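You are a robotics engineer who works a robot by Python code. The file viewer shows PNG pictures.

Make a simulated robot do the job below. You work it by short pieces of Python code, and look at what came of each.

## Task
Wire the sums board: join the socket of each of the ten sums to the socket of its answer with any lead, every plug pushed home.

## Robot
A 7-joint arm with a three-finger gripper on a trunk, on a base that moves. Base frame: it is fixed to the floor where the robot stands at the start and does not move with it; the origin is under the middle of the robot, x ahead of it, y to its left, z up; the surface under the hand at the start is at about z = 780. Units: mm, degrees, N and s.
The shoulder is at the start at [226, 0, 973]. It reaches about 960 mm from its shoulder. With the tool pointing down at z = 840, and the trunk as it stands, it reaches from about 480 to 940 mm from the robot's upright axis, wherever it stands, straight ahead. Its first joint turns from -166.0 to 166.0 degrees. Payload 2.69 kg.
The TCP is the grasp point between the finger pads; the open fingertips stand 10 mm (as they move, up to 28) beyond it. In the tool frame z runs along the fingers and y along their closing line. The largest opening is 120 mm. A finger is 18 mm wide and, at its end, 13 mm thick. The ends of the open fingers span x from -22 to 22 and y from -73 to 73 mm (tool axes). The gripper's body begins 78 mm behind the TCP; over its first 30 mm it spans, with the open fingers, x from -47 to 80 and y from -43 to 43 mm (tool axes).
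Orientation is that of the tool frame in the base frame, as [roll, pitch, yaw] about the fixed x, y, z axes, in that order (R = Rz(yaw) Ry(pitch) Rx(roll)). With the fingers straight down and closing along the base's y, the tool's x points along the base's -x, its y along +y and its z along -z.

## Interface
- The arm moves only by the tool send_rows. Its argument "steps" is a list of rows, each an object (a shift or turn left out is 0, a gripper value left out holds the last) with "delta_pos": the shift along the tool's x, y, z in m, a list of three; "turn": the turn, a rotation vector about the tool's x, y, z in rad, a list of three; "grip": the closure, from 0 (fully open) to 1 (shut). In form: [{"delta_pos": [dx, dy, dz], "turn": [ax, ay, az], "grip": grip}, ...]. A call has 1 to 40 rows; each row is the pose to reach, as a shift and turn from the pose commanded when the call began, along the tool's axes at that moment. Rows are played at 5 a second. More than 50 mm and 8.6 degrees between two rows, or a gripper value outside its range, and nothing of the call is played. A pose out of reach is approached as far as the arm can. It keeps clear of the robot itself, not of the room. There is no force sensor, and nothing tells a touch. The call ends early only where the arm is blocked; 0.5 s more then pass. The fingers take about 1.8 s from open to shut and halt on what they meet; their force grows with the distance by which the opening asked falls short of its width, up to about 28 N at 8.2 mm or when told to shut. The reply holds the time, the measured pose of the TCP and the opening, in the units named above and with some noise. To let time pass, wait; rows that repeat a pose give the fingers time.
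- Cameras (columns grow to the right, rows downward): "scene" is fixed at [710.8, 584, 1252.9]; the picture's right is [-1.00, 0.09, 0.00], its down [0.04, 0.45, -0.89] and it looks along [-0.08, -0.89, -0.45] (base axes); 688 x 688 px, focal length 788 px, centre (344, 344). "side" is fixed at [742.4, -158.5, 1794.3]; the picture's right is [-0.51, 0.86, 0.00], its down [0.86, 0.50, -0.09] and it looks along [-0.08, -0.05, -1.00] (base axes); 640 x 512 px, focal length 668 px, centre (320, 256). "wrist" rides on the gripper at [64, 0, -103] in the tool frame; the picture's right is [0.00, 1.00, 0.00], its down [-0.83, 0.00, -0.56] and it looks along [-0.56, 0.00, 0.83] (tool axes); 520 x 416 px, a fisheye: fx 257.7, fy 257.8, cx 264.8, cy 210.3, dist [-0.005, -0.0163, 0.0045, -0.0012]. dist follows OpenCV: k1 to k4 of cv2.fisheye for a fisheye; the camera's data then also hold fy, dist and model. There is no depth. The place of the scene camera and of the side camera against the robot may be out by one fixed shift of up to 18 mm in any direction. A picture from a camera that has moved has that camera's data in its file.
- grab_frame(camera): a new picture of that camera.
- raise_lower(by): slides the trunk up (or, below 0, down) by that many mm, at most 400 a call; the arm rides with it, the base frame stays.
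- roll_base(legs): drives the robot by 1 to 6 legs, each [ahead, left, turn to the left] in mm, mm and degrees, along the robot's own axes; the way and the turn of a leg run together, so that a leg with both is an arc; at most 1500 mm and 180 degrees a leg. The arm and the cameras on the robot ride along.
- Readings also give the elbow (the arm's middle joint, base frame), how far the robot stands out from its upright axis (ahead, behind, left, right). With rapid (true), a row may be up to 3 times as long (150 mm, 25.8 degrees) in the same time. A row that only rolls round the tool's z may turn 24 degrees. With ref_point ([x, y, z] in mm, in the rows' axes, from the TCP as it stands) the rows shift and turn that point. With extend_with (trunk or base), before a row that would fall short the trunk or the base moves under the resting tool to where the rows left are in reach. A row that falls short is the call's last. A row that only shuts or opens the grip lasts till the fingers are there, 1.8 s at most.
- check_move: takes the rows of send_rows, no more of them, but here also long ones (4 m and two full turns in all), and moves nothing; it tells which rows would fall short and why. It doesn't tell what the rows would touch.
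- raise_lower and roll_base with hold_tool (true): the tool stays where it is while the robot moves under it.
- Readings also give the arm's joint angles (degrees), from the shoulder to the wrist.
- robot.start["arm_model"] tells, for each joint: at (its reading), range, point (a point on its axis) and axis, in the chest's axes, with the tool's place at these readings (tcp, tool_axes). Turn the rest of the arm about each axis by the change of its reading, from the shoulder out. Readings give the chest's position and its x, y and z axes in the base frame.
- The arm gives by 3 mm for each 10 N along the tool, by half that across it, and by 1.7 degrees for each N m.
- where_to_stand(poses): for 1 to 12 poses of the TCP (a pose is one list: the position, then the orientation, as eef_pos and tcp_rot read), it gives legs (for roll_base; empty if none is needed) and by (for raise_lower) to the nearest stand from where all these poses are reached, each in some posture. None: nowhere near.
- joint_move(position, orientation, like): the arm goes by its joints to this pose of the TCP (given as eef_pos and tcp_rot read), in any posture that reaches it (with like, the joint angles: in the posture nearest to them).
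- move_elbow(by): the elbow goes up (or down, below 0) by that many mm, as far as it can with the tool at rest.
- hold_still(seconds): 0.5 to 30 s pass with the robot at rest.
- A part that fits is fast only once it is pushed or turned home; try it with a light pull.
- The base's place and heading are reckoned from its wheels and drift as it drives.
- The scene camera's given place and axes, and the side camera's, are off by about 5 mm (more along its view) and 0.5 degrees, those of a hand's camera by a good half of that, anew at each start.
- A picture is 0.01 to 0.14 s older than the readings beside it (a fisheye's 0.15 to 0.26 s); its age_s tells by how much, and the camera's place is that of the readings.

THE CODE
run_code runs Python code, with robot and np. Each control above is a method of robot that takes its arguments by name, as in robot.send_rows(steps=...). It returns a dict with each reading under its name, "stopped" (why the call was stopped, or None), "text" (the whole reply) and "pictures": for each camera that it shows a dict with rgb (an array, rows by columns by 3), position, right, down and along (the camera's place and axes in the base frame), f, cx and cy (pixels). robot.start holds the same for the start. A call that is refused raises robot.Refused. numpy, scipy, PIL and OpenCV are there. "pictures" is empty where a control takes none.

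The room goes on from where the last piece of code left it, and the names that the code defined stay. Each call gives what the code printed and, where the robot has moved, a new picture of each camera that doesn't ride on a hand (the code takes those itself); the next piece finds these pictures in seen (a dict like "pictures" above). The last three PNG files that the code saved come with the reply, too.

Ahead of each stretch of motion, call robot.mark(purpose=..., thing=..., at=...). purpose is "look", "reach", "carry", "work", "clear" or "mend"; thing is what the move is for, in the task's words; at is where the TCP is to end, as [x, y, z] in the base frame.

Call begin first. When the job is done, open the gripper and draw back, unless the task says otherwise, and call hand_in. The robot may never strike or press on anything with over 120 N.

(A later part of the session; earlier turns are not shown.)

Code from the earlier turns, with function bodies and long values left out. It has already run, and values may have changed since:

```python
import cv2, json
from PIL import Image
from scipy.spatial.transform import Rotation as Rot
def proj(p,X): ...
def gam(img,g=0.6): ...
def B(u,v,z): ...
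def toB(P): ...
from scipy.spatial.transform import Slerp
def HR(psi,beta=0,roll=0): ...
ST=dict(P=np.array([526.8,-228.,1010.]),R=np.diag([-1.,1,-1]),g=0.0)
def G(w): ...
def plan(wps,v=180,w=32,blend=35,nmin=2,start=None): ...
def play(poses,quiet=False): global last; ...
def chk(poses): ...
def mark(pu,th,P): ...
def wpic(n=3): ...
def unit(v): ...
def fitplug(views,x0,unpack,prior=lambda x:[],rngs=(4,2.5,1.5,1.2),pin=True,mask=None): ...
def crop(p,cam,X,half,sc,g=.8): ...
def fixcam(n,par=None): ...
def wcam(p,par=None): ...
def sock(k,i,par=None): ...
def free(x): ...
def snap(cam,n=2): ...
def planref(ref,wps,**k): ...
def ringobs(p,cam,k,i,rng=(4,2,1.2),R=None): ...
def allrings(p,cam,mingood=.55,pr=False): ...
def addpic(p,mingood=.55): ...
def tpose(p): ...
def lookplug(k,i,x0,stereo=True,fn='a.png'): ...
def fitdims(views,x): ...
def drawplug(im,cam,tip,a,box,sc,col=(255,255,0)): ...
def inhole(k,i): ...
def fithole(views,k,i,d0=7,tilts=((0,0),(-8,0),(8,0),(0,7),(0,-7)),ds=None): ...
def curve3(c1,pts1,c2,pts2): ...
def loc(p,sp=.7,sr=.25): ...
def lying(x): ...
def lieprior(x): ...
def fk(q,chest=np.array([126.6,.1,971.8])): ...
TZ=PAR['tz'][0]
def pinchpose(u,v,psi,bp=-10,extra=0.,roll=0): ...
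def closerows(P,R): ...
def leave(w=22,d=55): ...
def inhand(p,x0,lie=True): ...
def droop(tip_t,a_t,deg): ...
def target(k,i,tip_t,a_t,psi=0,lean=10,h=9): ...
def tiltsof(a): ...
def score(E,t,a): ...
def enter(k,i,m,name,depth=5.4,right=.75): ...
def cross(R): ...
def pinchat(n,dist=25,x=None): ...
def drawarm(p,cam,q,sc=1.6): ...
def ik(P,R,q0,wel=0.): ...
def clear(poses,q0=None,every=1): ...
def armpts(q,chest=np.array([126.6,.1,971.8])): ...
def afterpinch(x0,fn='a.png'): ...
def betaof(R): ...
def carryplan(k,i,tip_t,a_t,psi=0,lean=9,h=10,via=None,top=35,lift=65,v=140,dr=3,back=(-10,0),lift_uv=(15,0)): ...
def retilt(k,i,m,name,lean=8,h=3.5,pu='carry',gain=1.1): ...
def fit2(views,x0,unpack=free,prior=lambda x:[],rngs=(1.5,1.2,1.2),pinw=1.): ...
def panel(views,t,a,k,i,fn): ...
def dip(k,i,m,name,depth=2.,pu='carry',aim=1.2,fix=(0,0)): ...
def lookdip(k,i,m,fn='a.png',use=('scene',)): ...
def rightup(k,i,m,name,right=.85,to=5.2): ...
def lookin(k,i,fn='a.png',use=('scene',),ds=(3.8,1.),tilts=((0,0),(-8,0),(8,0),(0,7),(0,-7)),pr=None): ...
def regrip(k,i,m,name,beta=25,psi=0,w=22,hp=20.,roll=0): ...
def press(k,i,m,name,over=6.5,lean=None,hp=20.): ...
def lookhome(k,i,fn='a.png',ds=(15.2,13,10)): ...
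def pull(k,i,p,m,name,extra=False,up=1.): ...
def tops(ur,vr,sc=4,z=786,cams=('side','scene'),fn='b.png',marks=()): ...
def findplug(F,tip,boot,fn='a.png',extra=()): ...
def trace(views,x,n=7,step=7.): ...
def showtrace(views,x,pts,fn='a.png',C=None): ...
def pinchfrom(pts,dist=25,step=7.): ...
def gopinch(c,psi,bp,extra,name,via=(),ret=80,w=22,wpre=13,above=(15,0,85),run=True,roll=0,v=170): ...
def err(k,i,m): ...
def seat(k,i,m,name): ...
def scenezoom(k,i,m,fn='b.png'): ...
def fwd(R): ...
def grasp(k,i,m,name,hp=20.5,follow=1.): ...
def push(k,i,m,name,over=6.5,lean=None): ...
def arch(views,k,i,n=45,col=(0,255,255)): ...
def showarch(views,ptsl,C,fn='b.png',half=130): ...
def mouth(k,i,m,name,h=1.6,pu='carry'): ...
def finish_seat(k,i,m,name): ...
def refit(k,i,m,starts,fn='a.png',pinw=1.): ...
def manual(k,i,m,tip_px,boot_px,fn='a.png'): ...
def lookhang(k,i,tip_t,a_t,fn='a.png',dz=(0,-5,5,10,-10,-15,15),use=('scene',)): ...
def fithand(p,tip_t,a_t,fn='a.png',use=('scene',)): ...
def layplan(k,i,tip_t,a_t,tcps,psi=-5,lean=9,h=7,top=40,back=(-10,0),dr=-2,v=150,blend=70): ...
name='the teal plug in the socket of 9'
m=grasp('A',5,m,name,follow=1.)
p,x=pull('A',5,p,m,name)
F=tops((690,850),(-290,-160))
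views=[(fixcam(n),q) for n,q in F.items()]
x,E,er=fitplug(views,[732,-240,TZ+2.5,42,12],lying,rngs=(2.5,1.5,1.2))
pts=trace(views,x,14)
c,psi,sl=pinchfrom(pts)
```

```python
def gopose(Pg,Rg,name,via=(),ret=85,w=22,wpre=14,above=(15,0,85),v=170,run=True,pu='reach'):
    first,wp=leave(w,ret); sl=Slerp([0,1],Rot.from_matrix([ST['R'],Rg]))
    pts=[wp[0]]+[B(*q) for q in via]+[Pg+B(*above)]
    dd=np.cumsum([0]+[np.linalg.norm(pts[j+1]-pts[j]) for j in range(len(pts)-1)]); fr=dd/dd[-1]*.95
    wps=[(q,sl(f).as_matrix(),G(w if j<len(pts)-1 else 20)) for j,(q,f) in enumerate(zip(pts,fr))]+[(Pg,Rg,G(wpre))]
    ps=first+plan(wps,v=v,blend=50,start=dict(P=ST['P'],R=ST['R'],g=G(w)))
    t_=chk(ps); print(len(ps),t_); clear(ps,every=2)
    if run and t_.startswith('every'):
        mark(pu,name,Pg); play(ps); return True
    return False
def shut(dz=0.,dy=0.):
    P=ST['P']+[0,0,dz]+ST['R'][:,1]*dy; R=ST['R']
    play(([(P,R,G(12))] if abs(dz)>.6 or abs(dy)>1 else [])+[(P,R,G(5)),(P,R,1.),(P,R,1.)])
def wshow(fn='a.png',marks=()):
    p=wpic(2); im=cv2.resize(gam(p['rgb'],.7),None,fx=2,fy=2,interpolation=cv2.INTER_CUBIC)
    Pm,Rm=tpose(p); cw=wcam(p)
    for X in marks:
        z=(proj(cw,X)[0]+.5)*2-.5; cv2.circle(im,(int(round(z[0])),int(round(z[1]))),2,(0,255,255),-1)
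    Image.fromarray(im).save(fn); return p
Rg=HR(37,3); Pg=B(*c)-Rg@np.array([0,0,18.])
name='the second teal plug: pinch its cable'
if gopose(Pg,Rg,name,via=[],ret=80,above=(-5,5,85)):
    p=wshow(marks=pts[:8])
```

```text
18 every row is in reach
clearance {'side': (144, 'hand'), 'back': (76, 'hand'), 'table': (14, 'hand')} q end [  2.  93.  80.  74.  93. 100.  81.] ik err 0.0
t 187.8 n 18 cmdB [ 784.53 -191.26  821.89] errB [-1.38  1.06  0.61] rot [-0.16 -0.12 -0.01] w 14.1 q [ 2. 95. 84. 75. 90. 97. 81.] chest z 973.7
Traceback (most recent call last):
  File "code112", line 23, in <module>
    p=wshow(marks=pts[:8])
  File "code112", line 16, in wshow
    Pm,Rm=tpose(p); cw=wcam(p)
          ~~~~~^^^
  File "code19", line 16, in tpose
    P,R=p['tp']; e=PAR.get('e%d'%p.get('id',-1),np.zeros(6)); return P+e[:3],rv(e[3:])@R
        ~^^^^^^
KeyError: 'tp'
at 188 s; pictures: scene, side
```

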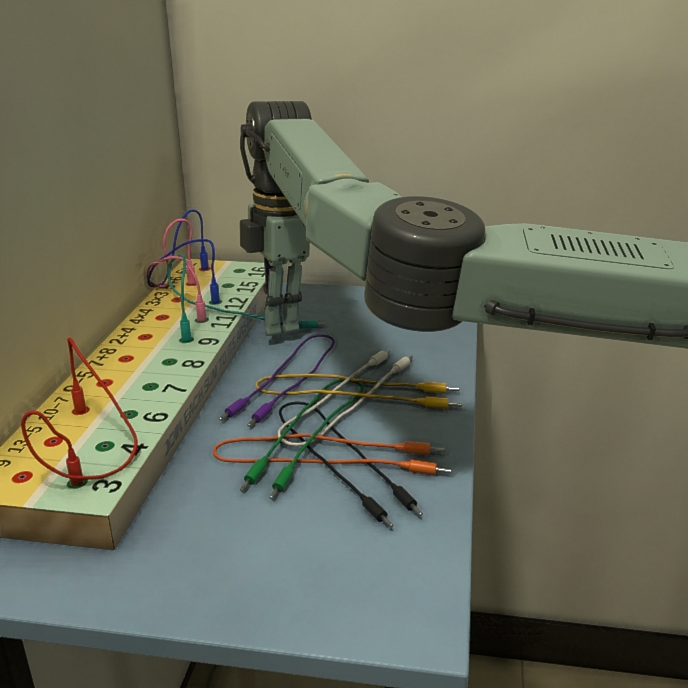

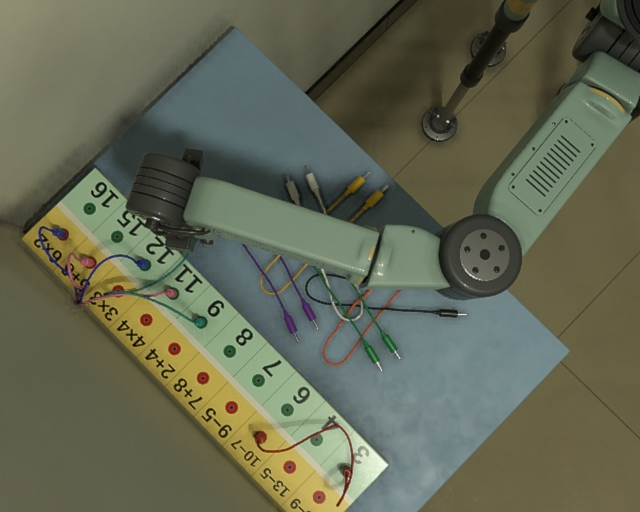

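```python
def wshow(fn='a.png',marks=()):
    p=wpic(2); im=cv2.resize(gam(p['rgb'],.7),None,fx=2,fy=2,interpolation=cv2.INTER_CUBIC); cw=wcam(p)
    for X in marks:
        z=(proj(cw,X)[0]+.5)*2-.5; cv2.circle(im,(int(round(z[0])),int(round(z[1]))),2,(0,255,255),-1)
    Image.fromarray(im).save(fn); return p
p=wshow(marks=pts[:8])
vs=[(fixcam('scene'),snap('scene',5)),(fixcam('side'),snap('side',5))]
pt=arch(vs,'A',5,n=36); pp=arch(vs,'A',6,n=20); showarch(vs,[pt,pp],sock('S',7)+B(-20,20,40),half=110)
for q in (pt,pp): print((toB(q)-[0,0,820.6]).round(0)[::2].tolist())
```

```text
[[877.0, -91.0, 36.0], [878.0, -97.0, 51.0], [879.0, -102.0, 66.0], [877.0, -105.0, 81.0], [875.0, -105.0, 97.0], [872.0, -96.0, 110.0], [868.0, -82.0, 115.0], [860.0, -68.0, 118.0], [854.0, -54.0, 123.0], [850.0, -41.0, 130.0], [845.0, -27.0, 136.0], [842.0, -12.0, 142.0], [836.0, 2.0, 147.0], [830.0, 15.0, 152.0], [822.0, 28.0, 156.0], [817.0, 42.0, 162.0], [814.0, 57.0, 169.0], [814.0, 72.0, 174.0], [814.0, 87.0, 180.0]]
[[877.0, -150.0, 36.0], [879.0, -151.0, 52.0], [882.0, -151.0, 67.0], [885.0, -152.0, 83.0], [884.0, -149.0, 99.0], [880.0, -145.0, 113.0], [875.0, -141.0, 128.0], [874.0, -138.0, 144.0], [870.0, -135.0, 159.0], [868.0, -132.0, 174.0], [866.0, -129.0, 190.0]]
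at 188 s; pictures: a.png, b.png
```

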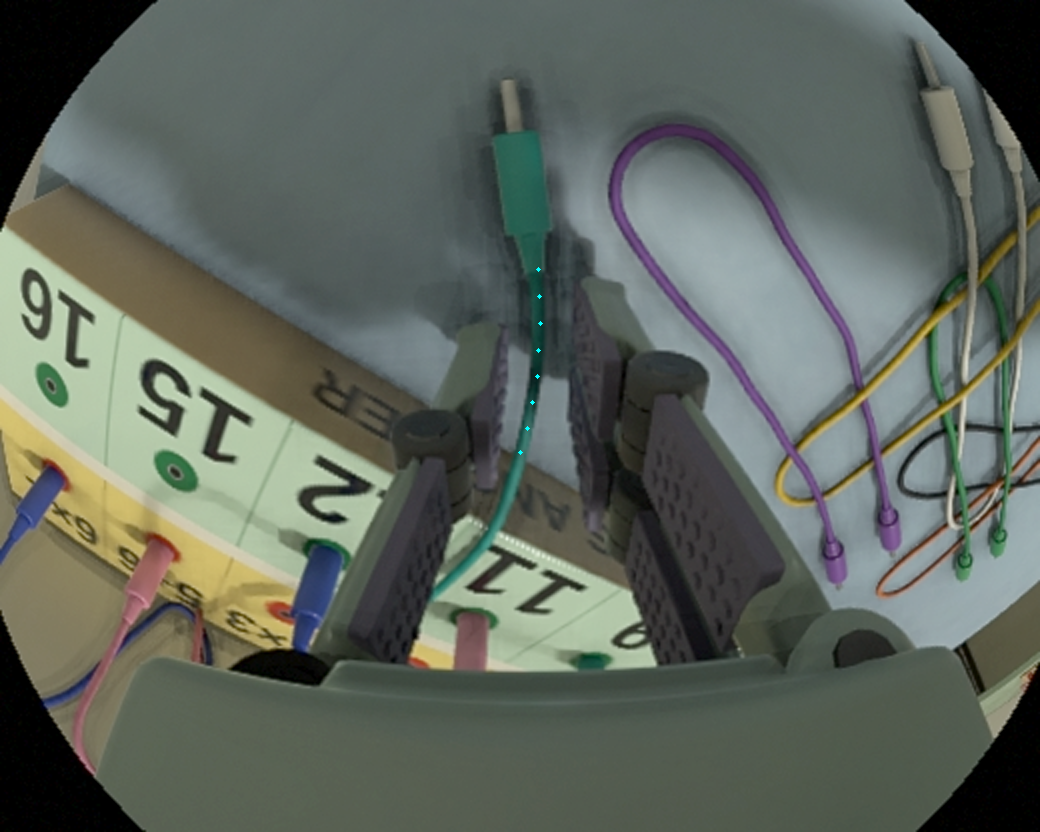

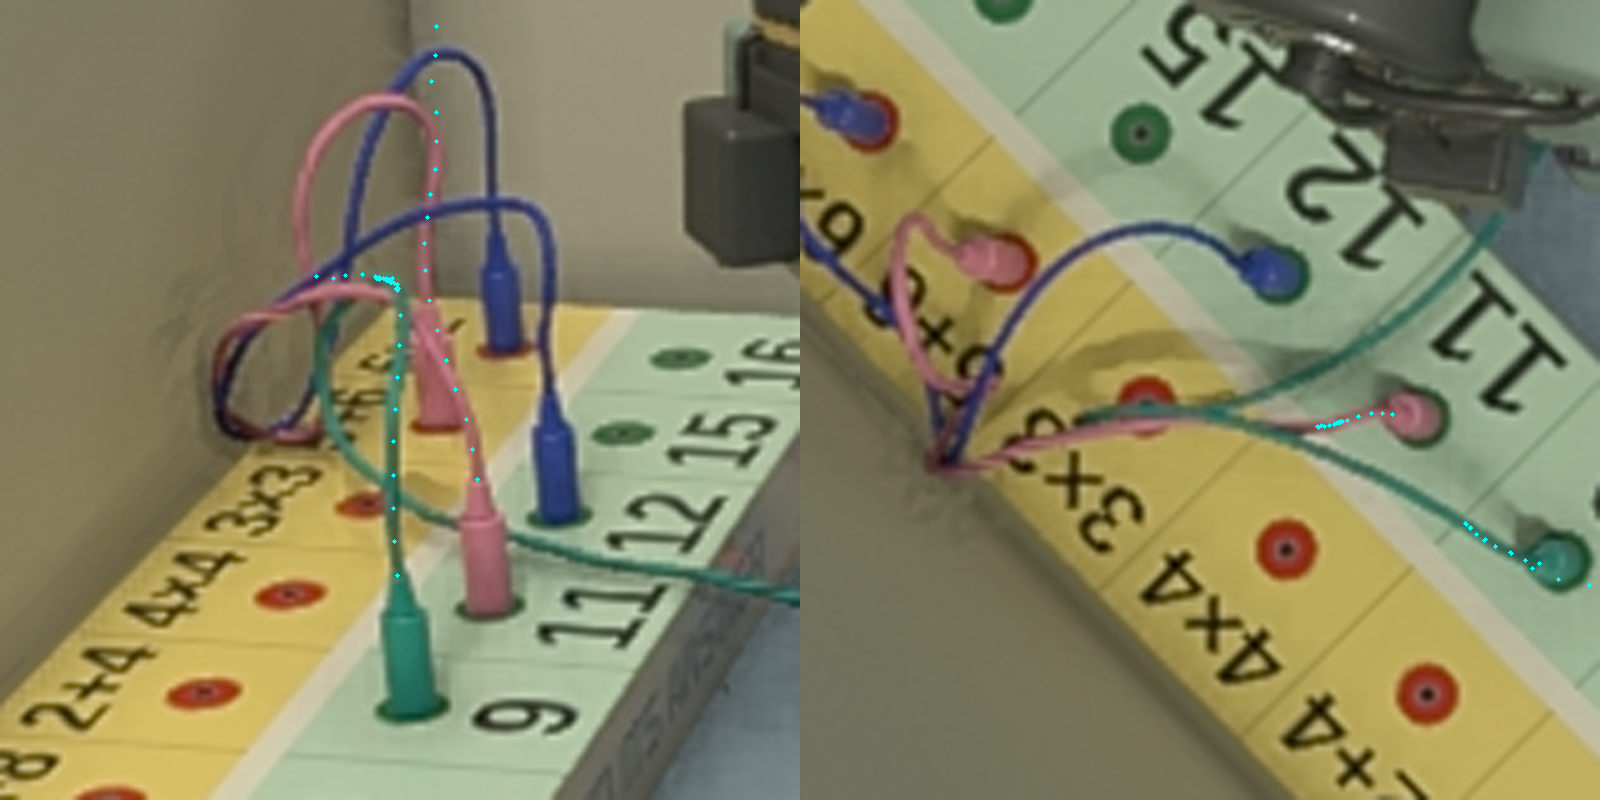

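```python
shut()
p=wpic(2); cw=wcam(p); Pm,Rm=tpose(p); t0,a0=lying(x)
tip_t,a_t=fithand(p,(t0-Pm)@Rm,a0@Rm)
name='the second teal plug to the socket of 3x3'
ps,tip2,a2=carryplan('S',7,tip_t,a_t,psi=20,top=85,lean=9,h=7,dr=4,via=[(815,-228,922),(878,-220,925)],lift=65,lift_uv=(10,3),back=(-8,-6))
```

```text
t 189.2 n 3 cmdB [ 784.53 -191.26  821.89] errB [-1.35  0.96  0.11] rot [-0.16 -0.12 -0.01] w 1.5 q [ 2. 95. 84. 75. 90. 97. 81.] chest z 973.7
loc 7 [-0.57  0.15  1.13 -0.01 -0.01  0.04] 0.1
wrist [ 71.96 -10.6   33.49   0.15  -0.26] 34.5
stereo [ 72.11 -10.88  37.03   0.16  -0.21] [40.0, 35.0]
beta 65 rows 19 every row is in reach
clearance {'side': (60, 'wrist'), 'back': (17, 'hand'), 'table': (15, 'hand')} q end [ 14. 108. 109.  74. 133.  85.  88.] ik err 0.0
at 189 s; pictures: scene, side, a.png
```

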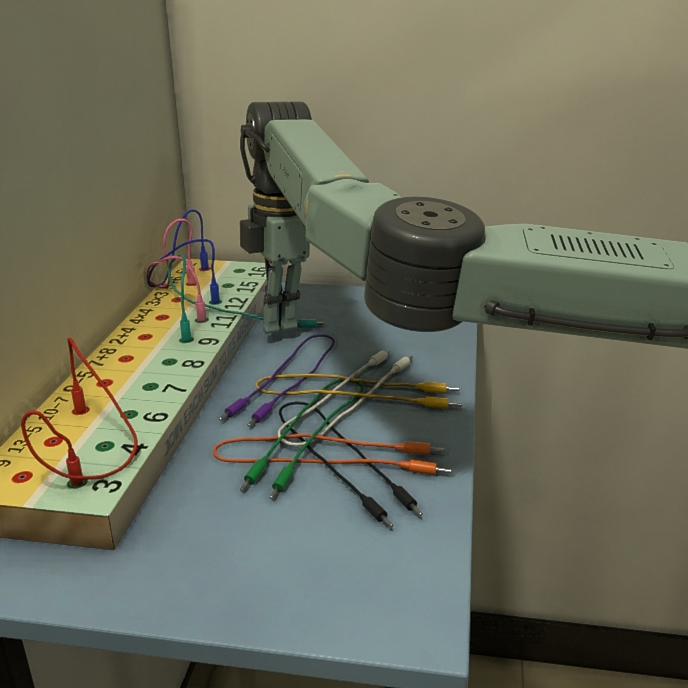

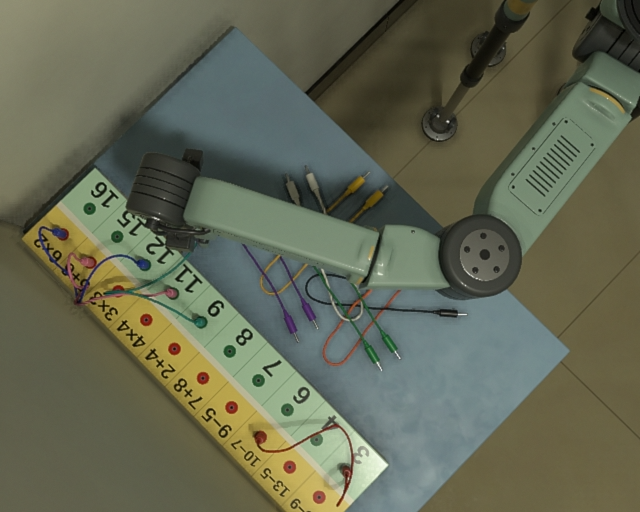

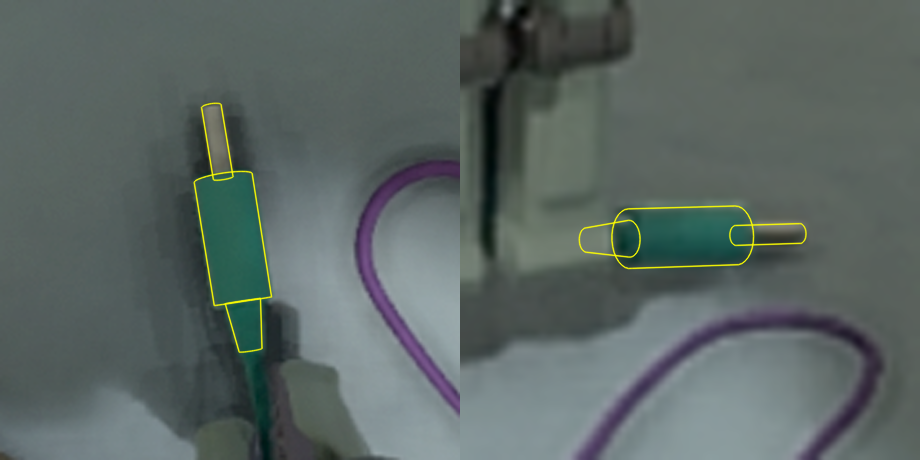

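```python
tip_t=np.array([72.4,-8.8,37.]); a_t=unit([-1,.125,-.21])
ps,tip2,a2=carryplan('S',7,tip_t,a_t,psi=20,top=85,lean=9,h=8,dr=3,via=[(815,-228,922),(878,-220,925)],lift=65,lift_uv=(10,3),back=(-8,-6))
mark('carry',name,ps[-1][0]); play(ps); m=lookhang('S',7,tip2,a2)
Image.fromarray(cv2.resize(gam(m['p']['rgb'],.75),None,fx=2,fy=2,interpolation=cv2.INTER_CUBIC)).save('b.png')
```

```text
beta 66 rows 19 every row is in reach
clearance {'side': (62, 'wrist'), 'back': (17, 'hand'), 'table': (15, 'hand')} q end [ 14. 108. 109.  75. 134.  85.  86.] ik err 0.0
t 193.3 n 19 cmdB [ 923.78 -211.89  910.67] errB [ 2.07 -1.32 -0.87] rot [ 0.13 -0.12  0.05] w 1.5 q [ 14. 107. 108.  74. 135.  86.  87.] chest z 972.5
loc 6 [-0.44  0.85  0.13  0.06 -0.11  0.04] 0.07
wrist only [ 5.47 -3.82  7.96] [3.62 5.67] 36.3
stereo     [ 7.58 -3.14  7.23] [1.64 5.02] [33.6, 33.4] [0.08 0.26 0.09 0.04 0.21 0.2 ]
rigid      [ 0.85 -0.66  7.85] [8.28 2.99]
in tool [ 69.36 -13.35  45.16] [-0.92  0.19 -0.34] hand-cmd [ 0.6  -0.86 -0.18]
at 193 s; pictures: scene, side, a.png, b.png
```

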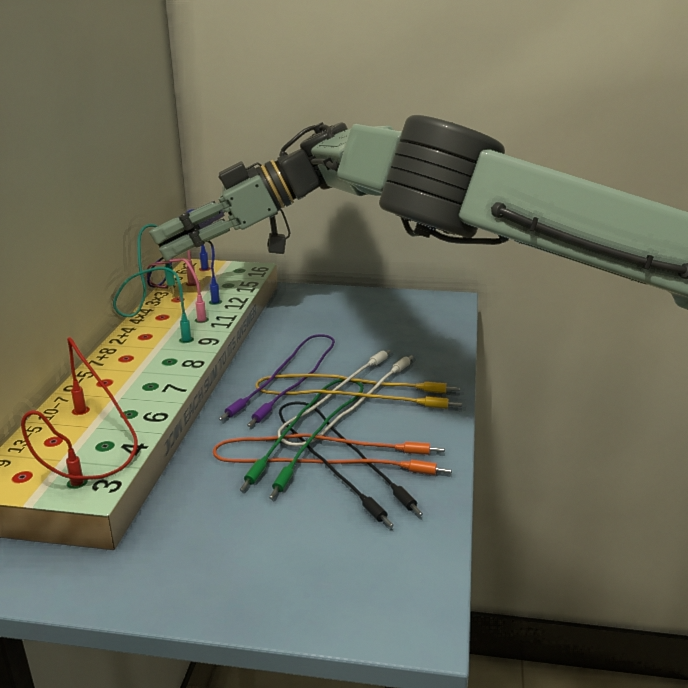

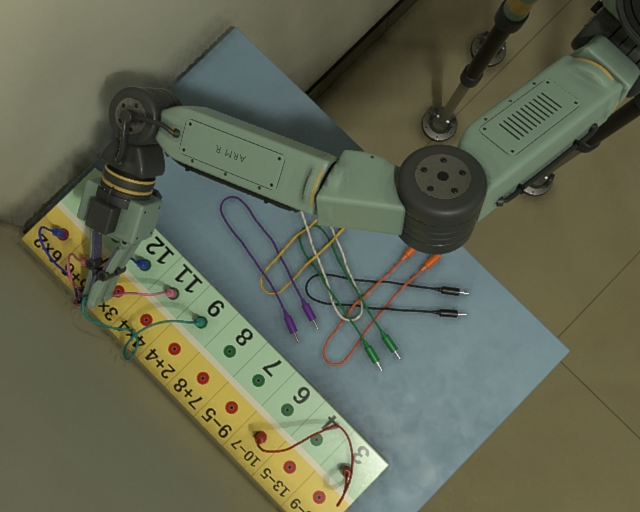

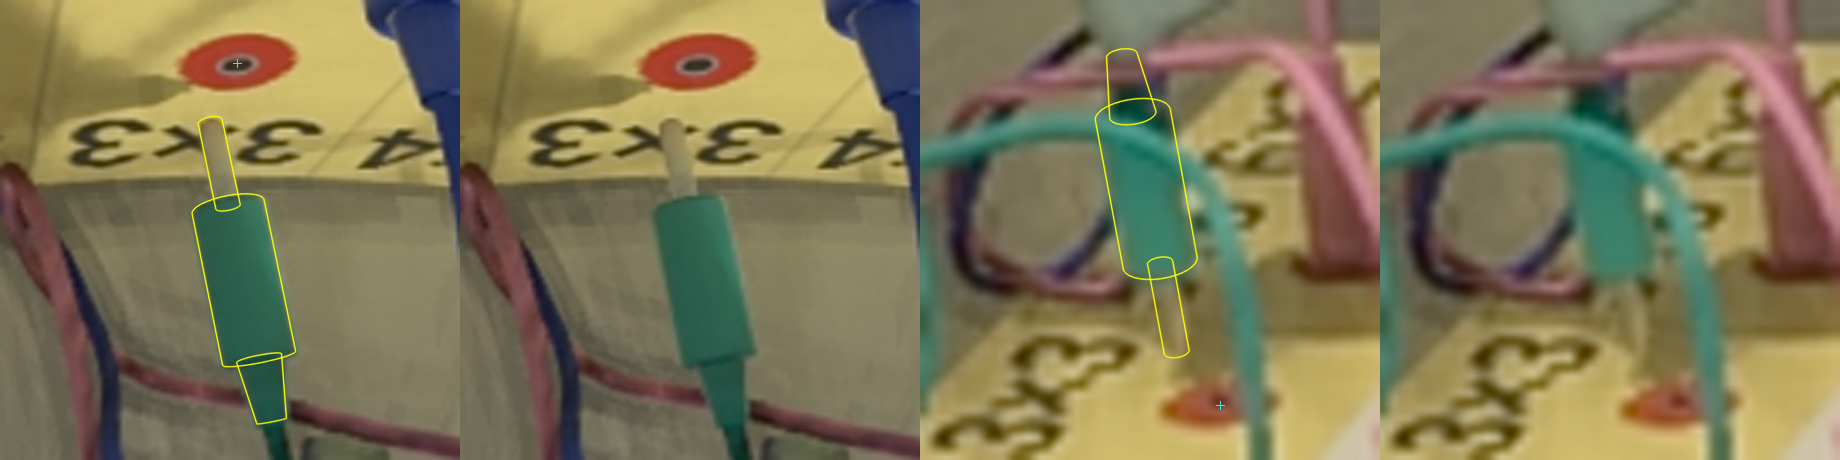

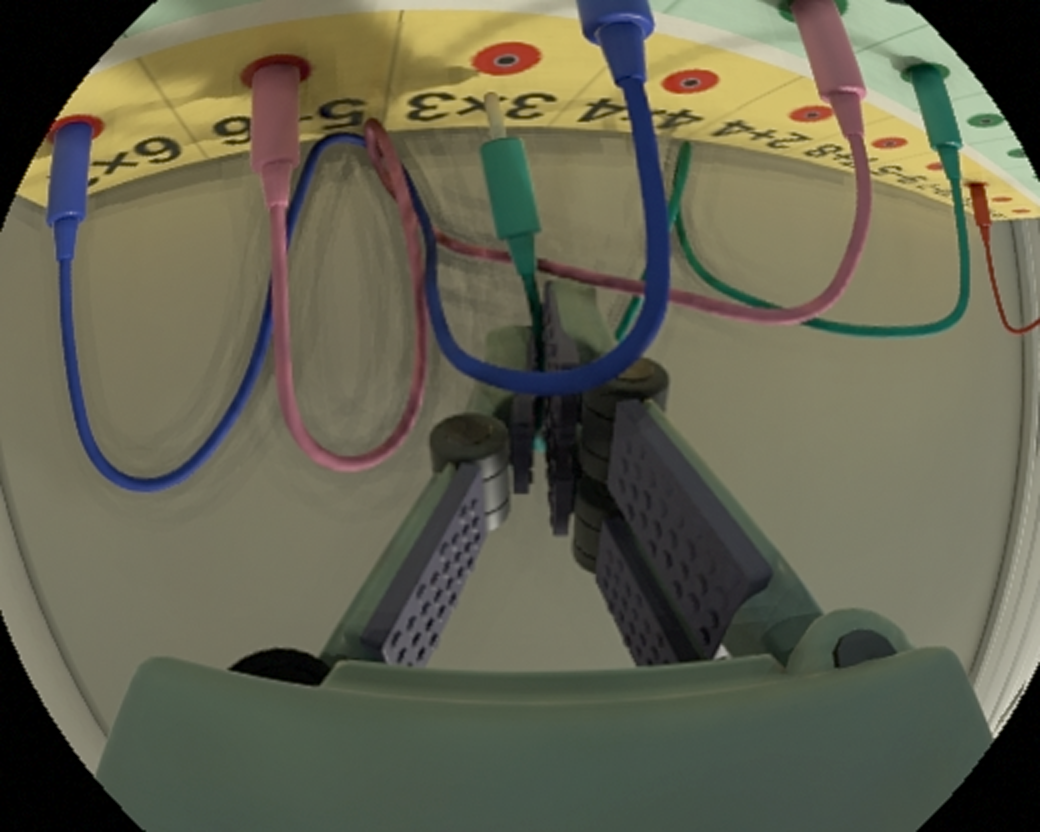

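```python
m,ok=seat('S',7,m,name); print(ok)
```

```text
t 194.4 n 4 cmdB [ 916.17 -208.89  905.04] errB [-0.71 -2.06  0.66] rot [0.12 0.08 0.15] w 1.5 q [ 12. 106. 107.  77. 137.  88.  86.] chest z 974.8
loc 8 [ 0.62  1.1   0.22  0.02 -0.2  -0.05] 0.06
wrist only [-3.41 -1.42  3.02] [3.54 6.77] 36.9
stereo     [-1.42 -0.73  2.14] [2.28 6.21] [38.3, 28.6] [ 0.11  0.37  0.03  0.6  -0.22  0.22]
rigid      [-0.65  0.44  1.96] [1.65 5.08]
in tool [ 69.55 -14.18  44.03] [-0.92  0.21 -0.33] hand-cmd [ 0.01 -0.19  0.19]
t 195.5 n 4 cmdB [ 917.45 -208.53  900.89] errB [ 0.69 -1.61  0.31] rot [ 0.13 -0.12  0.15] w 1.5 q [ 13. 105. 107.  77. 137.  88.  85.] chest z 974.8
loc 8 [-0.55  1.18  0.58  0.06 -0.02  0.05] 0.08
tip [-2.39 -0.38 -0.92] lean [4.92 6.63] at the surface [-2.31 -0.27] [25.4, 22.2]
NOT IN
False
at 195 s; pictures: scene, side, a.png
```

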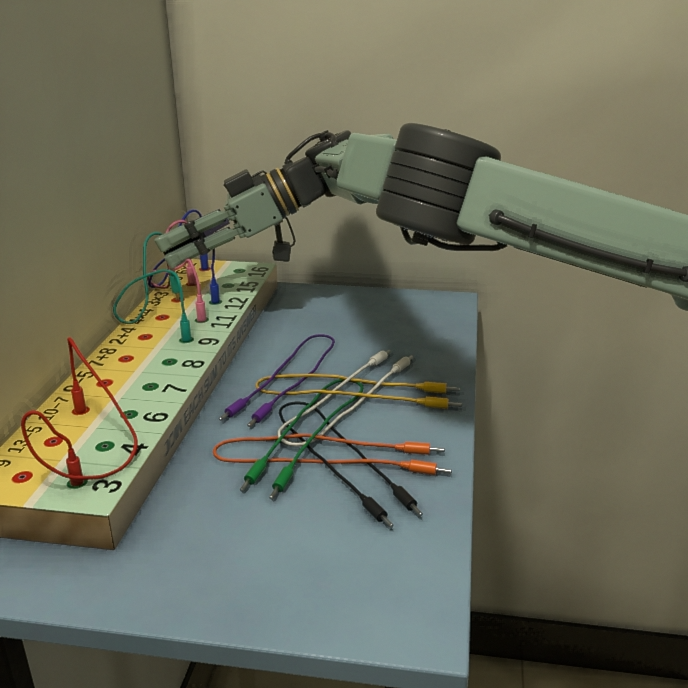

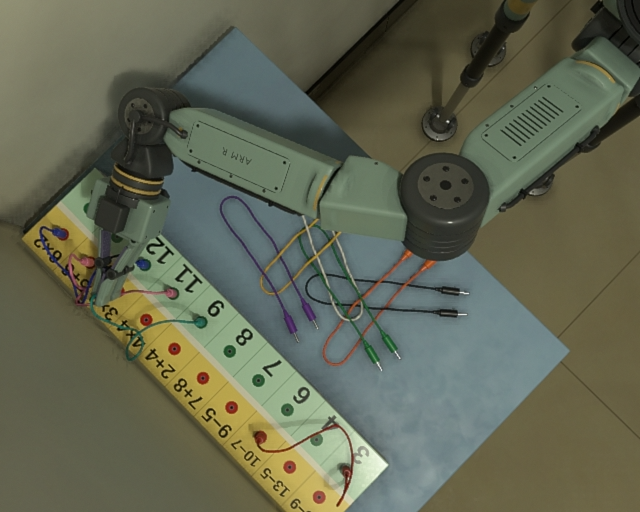

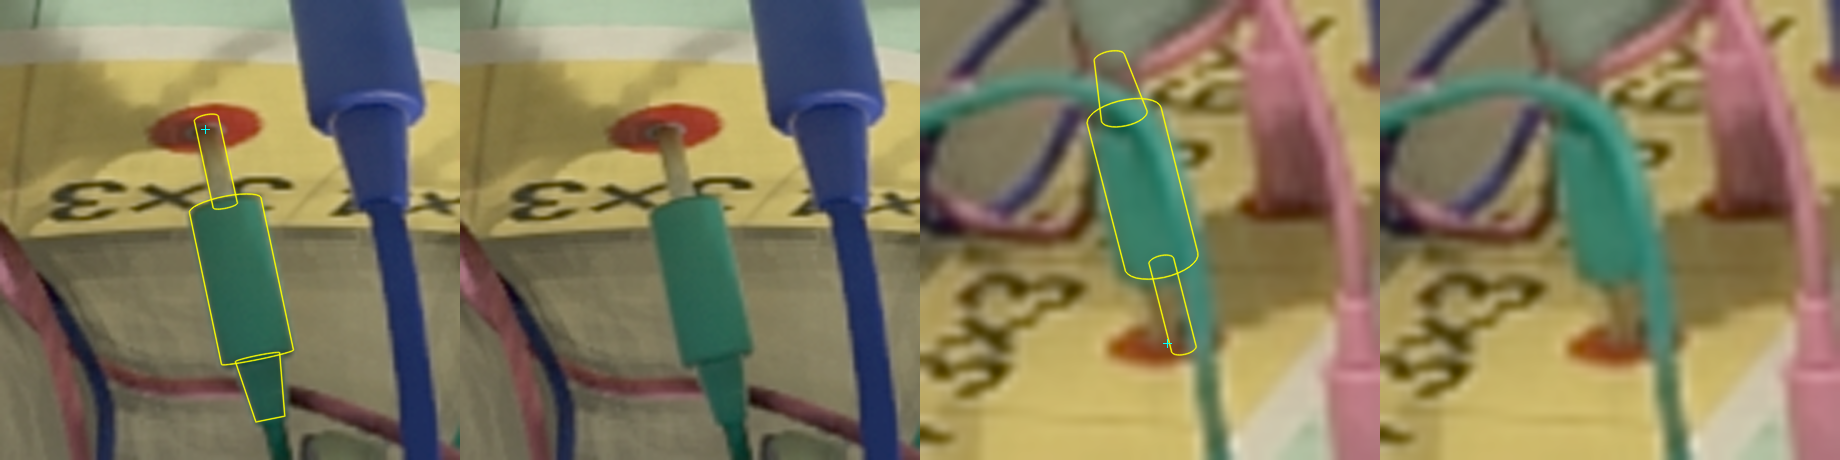

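```python
m1=lookin('S',7,use=(),ds=(2.,),tilts=((1,6),(4,6),(-2,6)))
scenezoom('S',7,m1)
im,box=crop(m1['p'],wcam(m1['p']),sock('S',7),20,20,.7); Image.fromarray(im).save('c.png')
```

```text
loc 8 [-0.58  1.19  0.58  0.05 -0.05  0.05] 0.08
in hole: depth,tilts,offset [ 0.66 -1.    4.91 -0.08  0.32] [26.8]
hole in tool [ 68.19 -14.1   44.43] hand-cmd [-0.67 -0.11  1.11]
at 195 s; pictures: a.png, b.png, c.png
```

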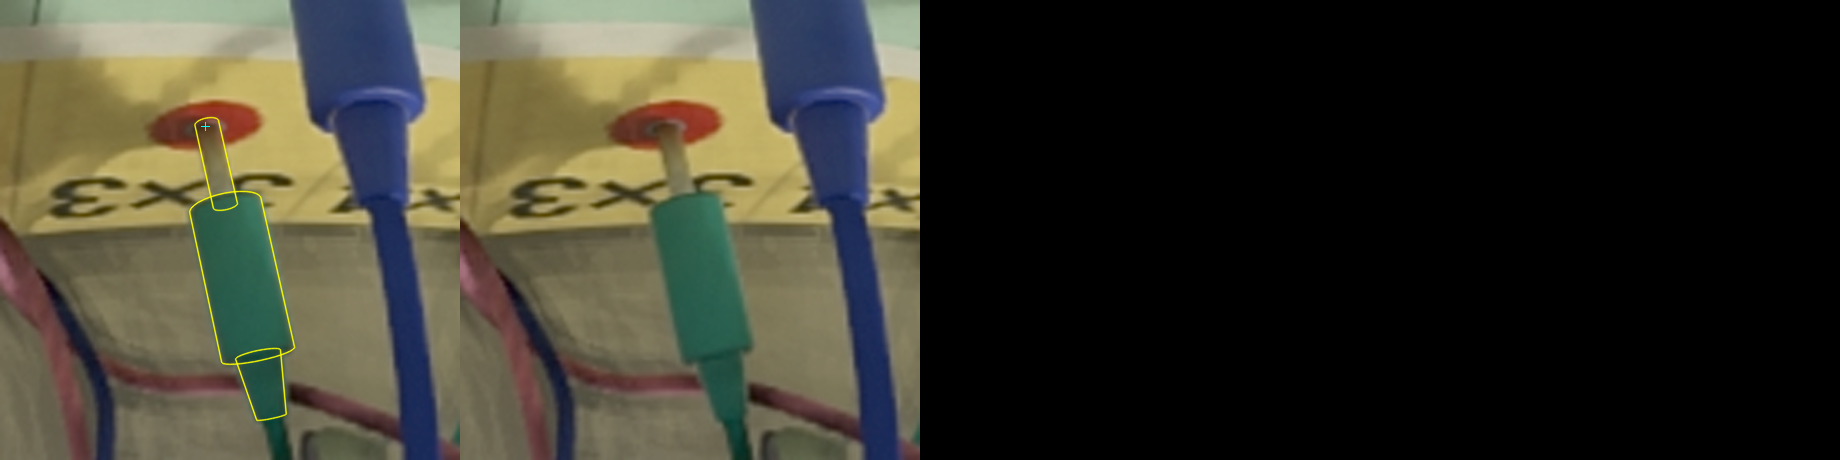

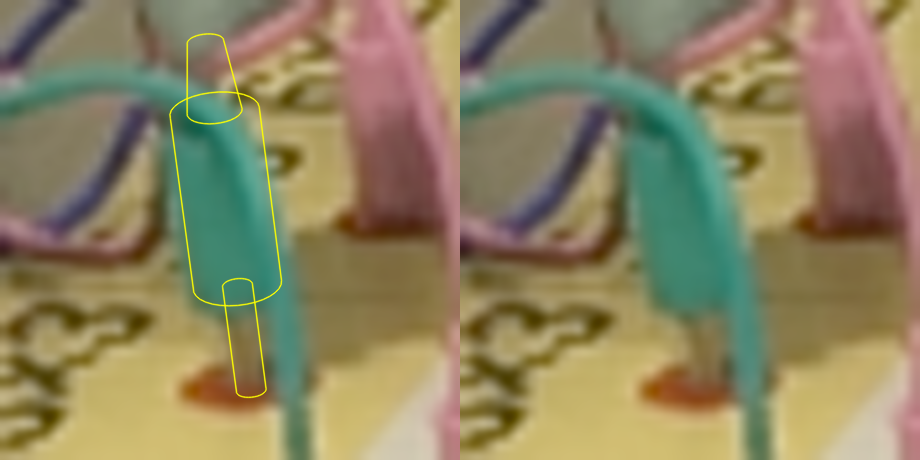

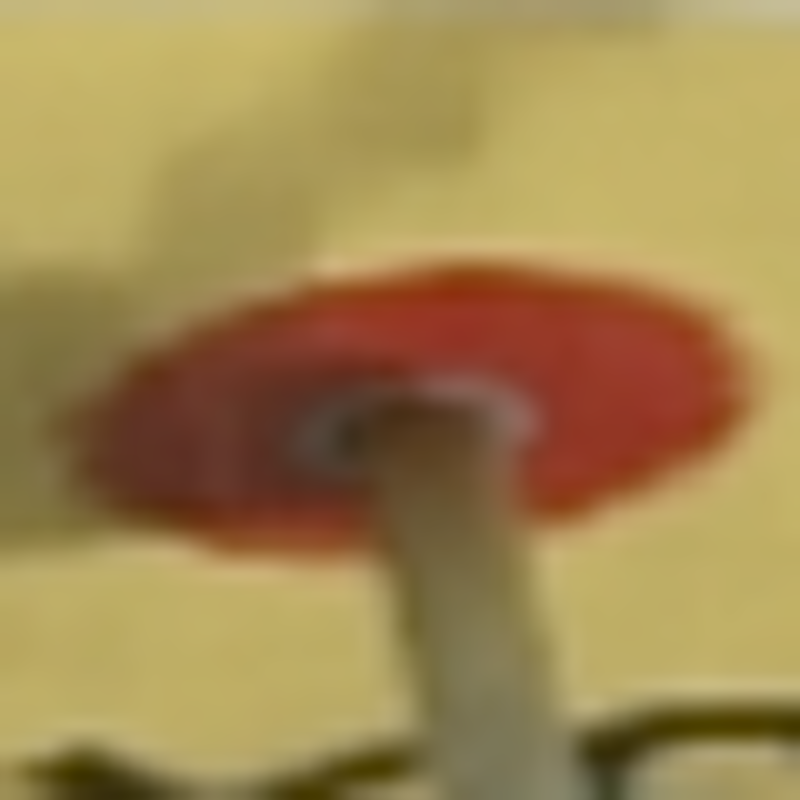

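```python
def rightup(k,i,m,name,right=.78,to=5.2,use=('scene',)):
    P=ST['P'].copy(); sh=-np.r_[m['a'][:2],0]*47*right; dz=max(0,to-m['x'][0]-47*(1-m['a'][2])*.7)
    n=3 if np.linalg.norm(sh)<6 else 4
    ps=[(P+sh*f-[0,0,dz*min(1,f*1.15)],ST['R'],1.) for f in np.linspace(0,1,n+1)[1:]]
    mark('carry',name,ps[-1][0]); play(ps)
    return lookin(k,i,use=use)
m1['x'][0]=1.2; m1['a']=free([0,0,0,.5,5.5])[1]
m=rightup('S',7,m1,name,use=()); scenezoom('S',7,m)
```

```text
t 196.5 n 3 cmdB [ 917.13 -212.04  897.05] errB [-0.02  0.29  0.35] rot [ 0.18 -0.22  0.14] w 1.5 q [ 13. 105. 107.  77. 137.  88.  85.] chest z 974.8
loc 7 [ 0.25  1.41  0.1   0.09 -0.14  0.05] 0.04
in hole: depth,tilts,offset [ 4.79  1.83  1.58 -0.07  0.12] [23.7]
hole in tool [ 64.39 -11.24  43.09] hand-cmd [-0.07  0.97  0.59]
at 196 s; pictures: scene, side, a.png, b.png
```

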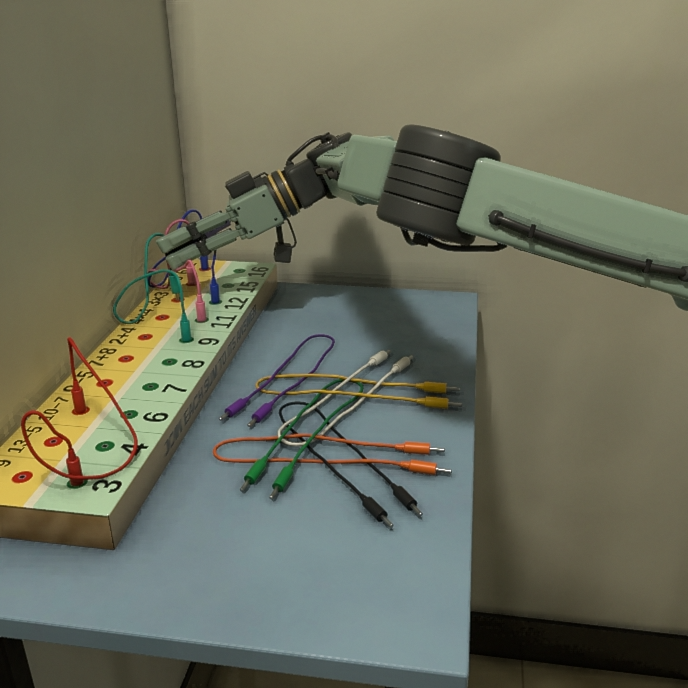

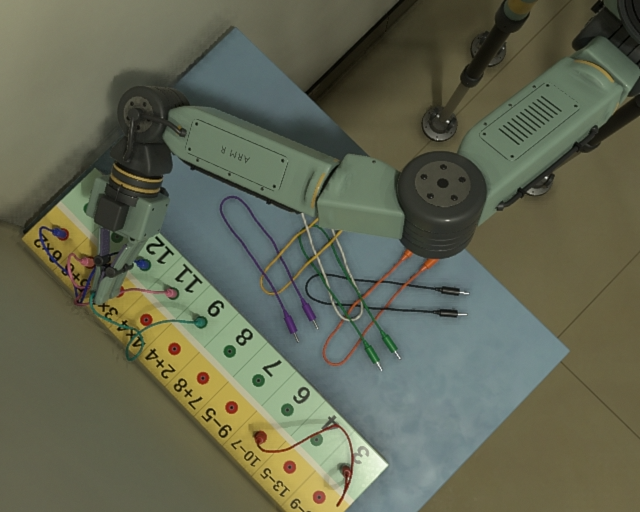

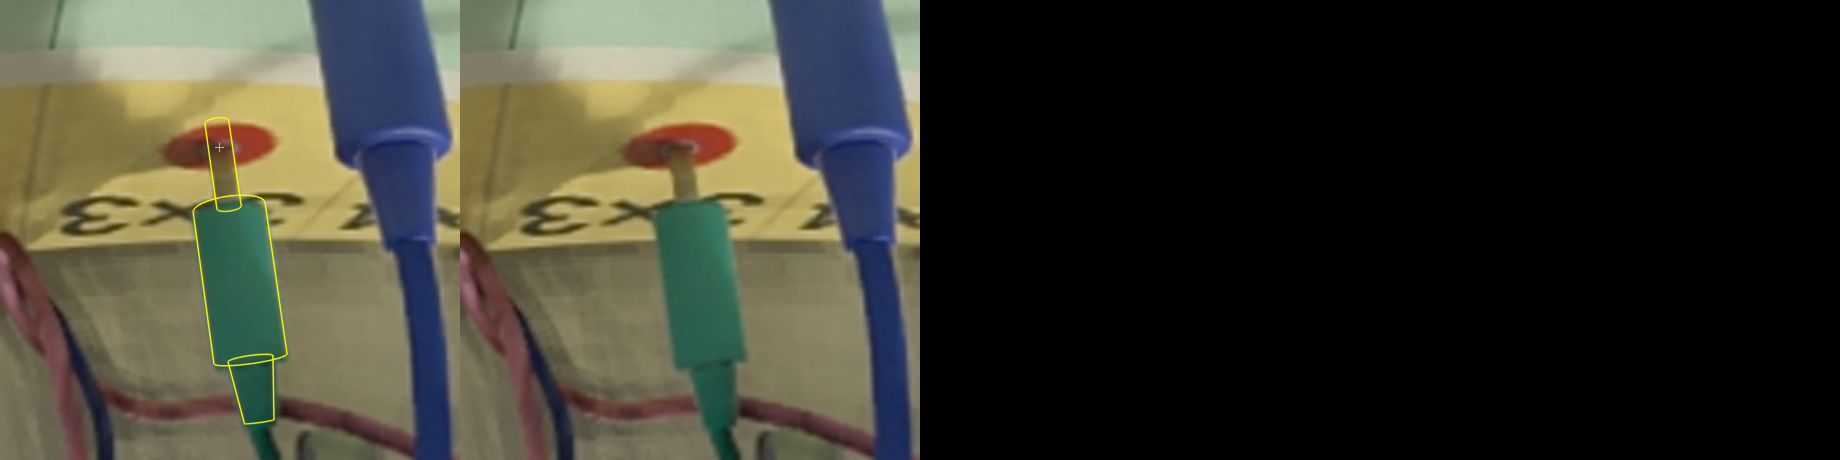

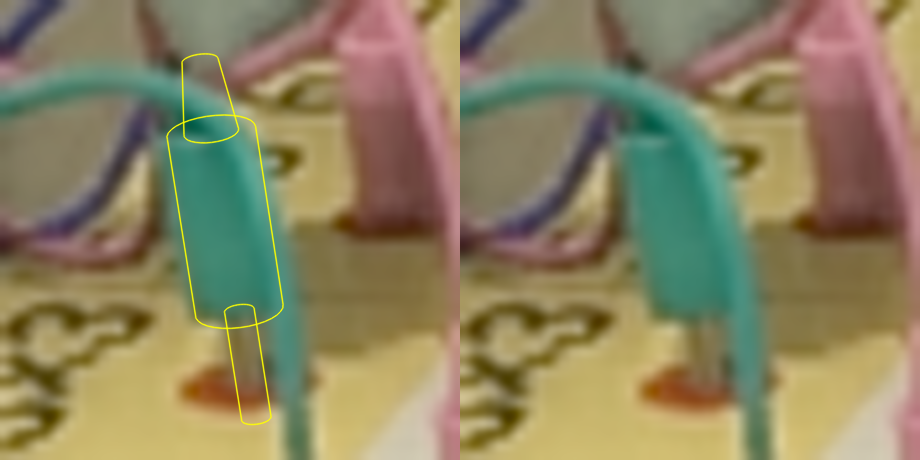

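```python
name='the teal plug in the socket of 3x3'
m['x'][0]=3.8
m=regrip('S',7,m,name,beta=34,psi=20,w=21); scenezoom('S',7,m)
Image.fromarray(cv2.resize(gam(m['p']['rgb'],.75),None,fx=2,fy=2,interpolation=cv2.INTER_CUBIC)).save('c.png')
```

```text
every row is in reach
t 199.5 n 11 cmdB [ 925.77 -210.89  871.78] errB [ 1.02 -0.74  0.12] rot [-0.08 -0.03 -0.16] w 16.5 q [ 14. 101.  93.  56. 112.  85. 103.] chest z 974.8
loc 9 [-0.56  1.13  0.55 -0.02 -0.19 -0.04] 0.05
in hole: depth,tilts,offset [ 3.85 -5.61 -1.27 -0.05 -0.03] [23.8]
hole in tool [24.67  0.39 46.26] hand-cmd [-0.28  0.23  0.93]
at 200 s; pictures: scene, side, a.png, b.png, c.png
```

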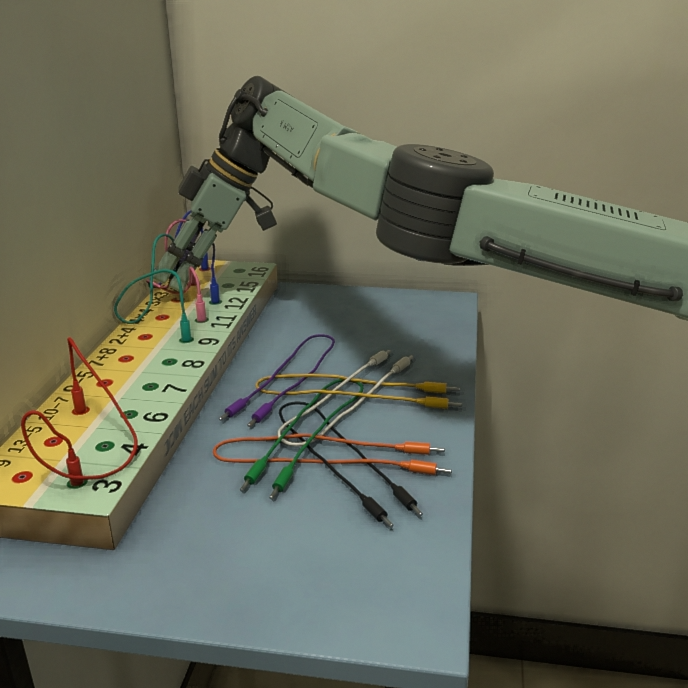

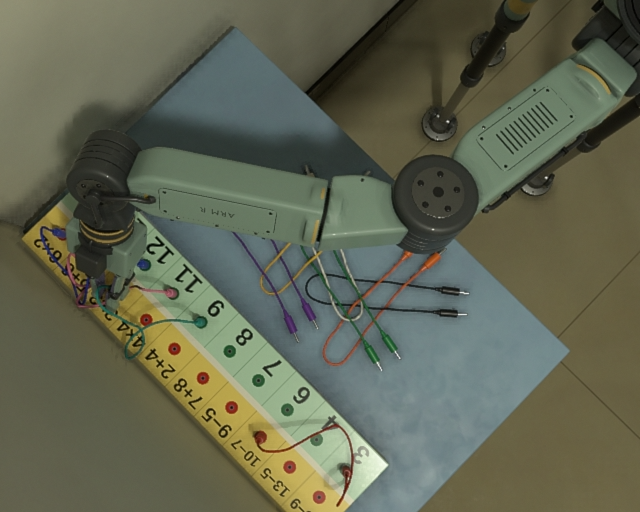

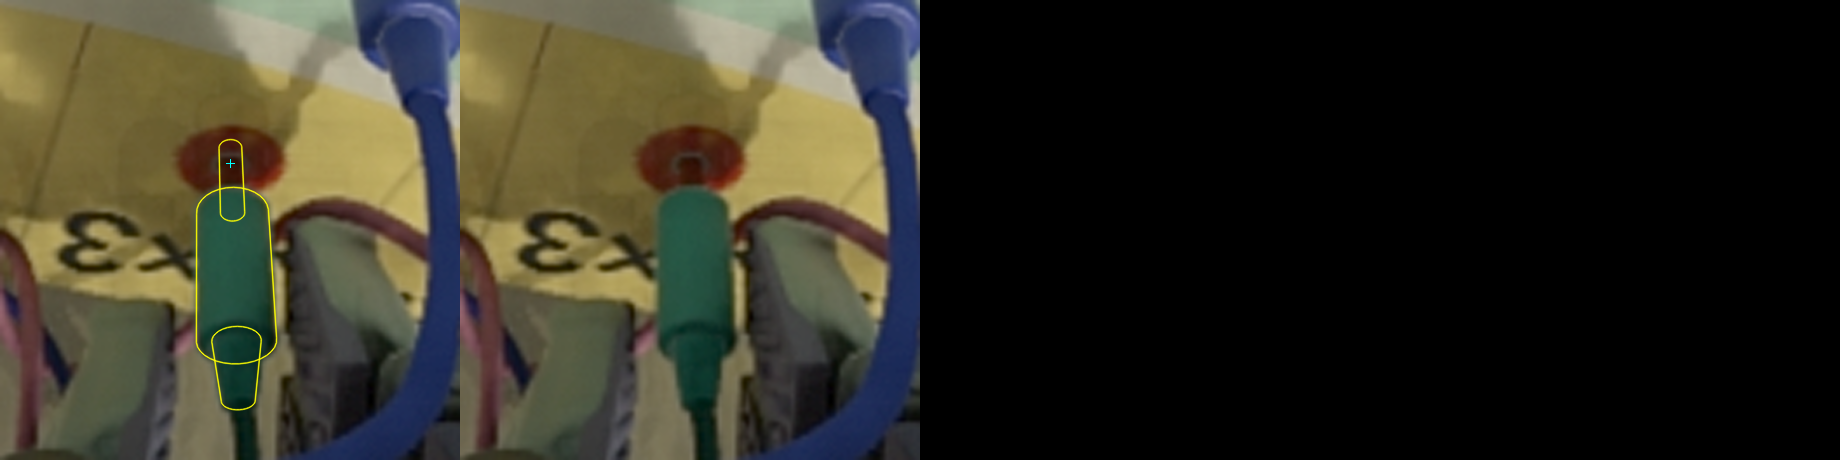

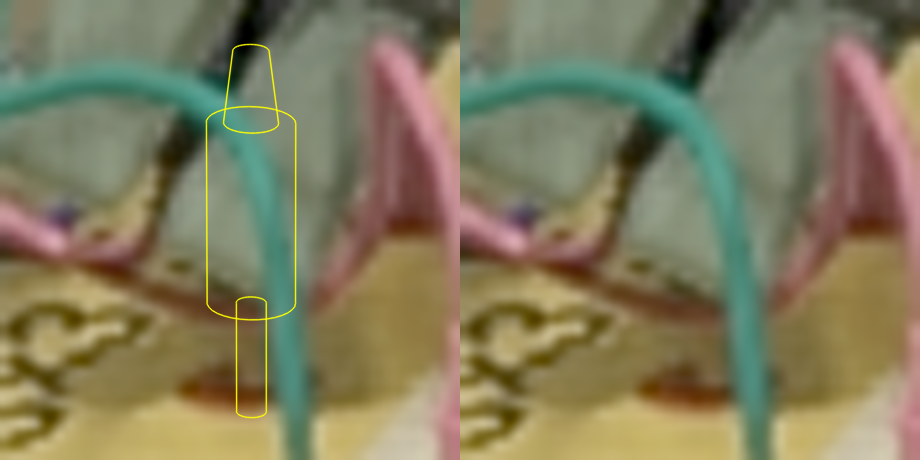

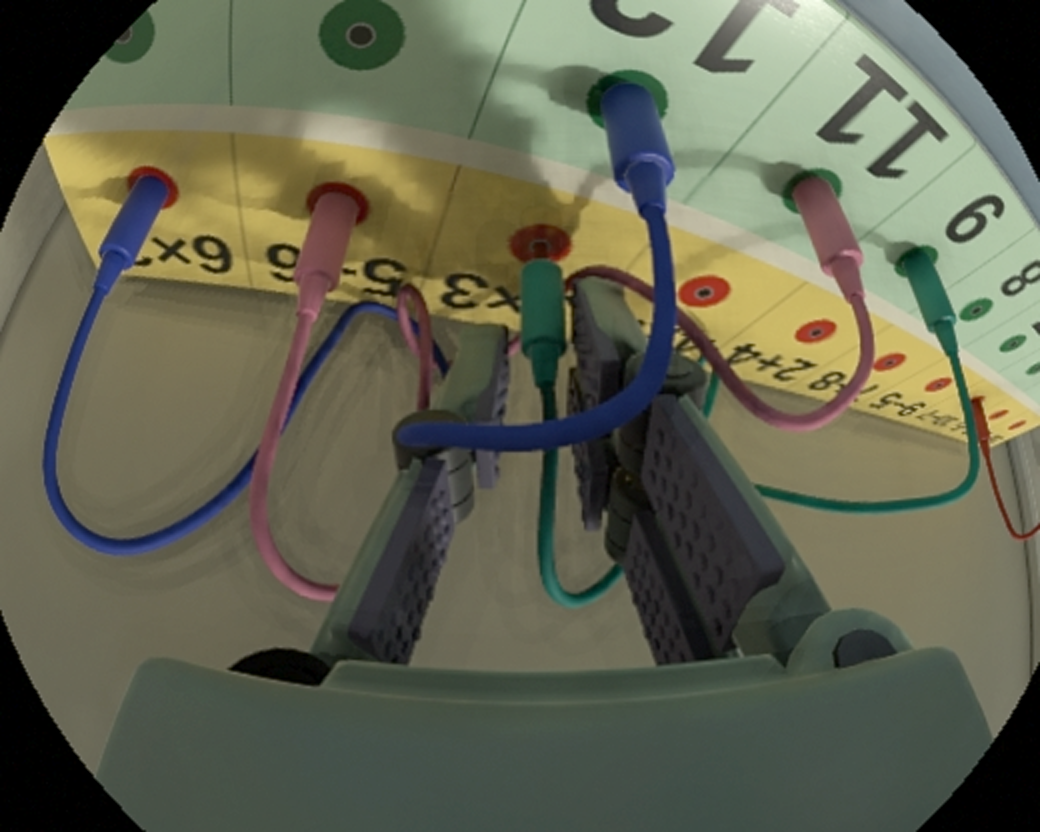

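```python
m=grasp('S',7,m,name,follow=.7)
```

```text
shift [-1.95 -0.39 -0.57]
t 200.8 n 4 cmdB [ 923.82 -211.28  871.21] errB [-0.77  0.54 -0.51] rot [-0.01 -0.22 -0.16] w 11.4 q [ 14. 101.  93.  58. 112.  85. 103.] chest z 974.8
loc 9 [-0.82  0.43  0.26  0.   -0.1  -0.05] 0.05
in hole: depth,tilts,offset [ 3.85 -6.97 -2.2  -0.07  0.2 ] [24.7]
hole in tool [21.43 -0.57 47.18] hand-cmd [-1.7   0.34  0.43]
axis x at z=26,19 and body top 10.7 7.1 [ 4.6 -0.2 14.1]
at 201 s; pictures: scene, side, a.png
```

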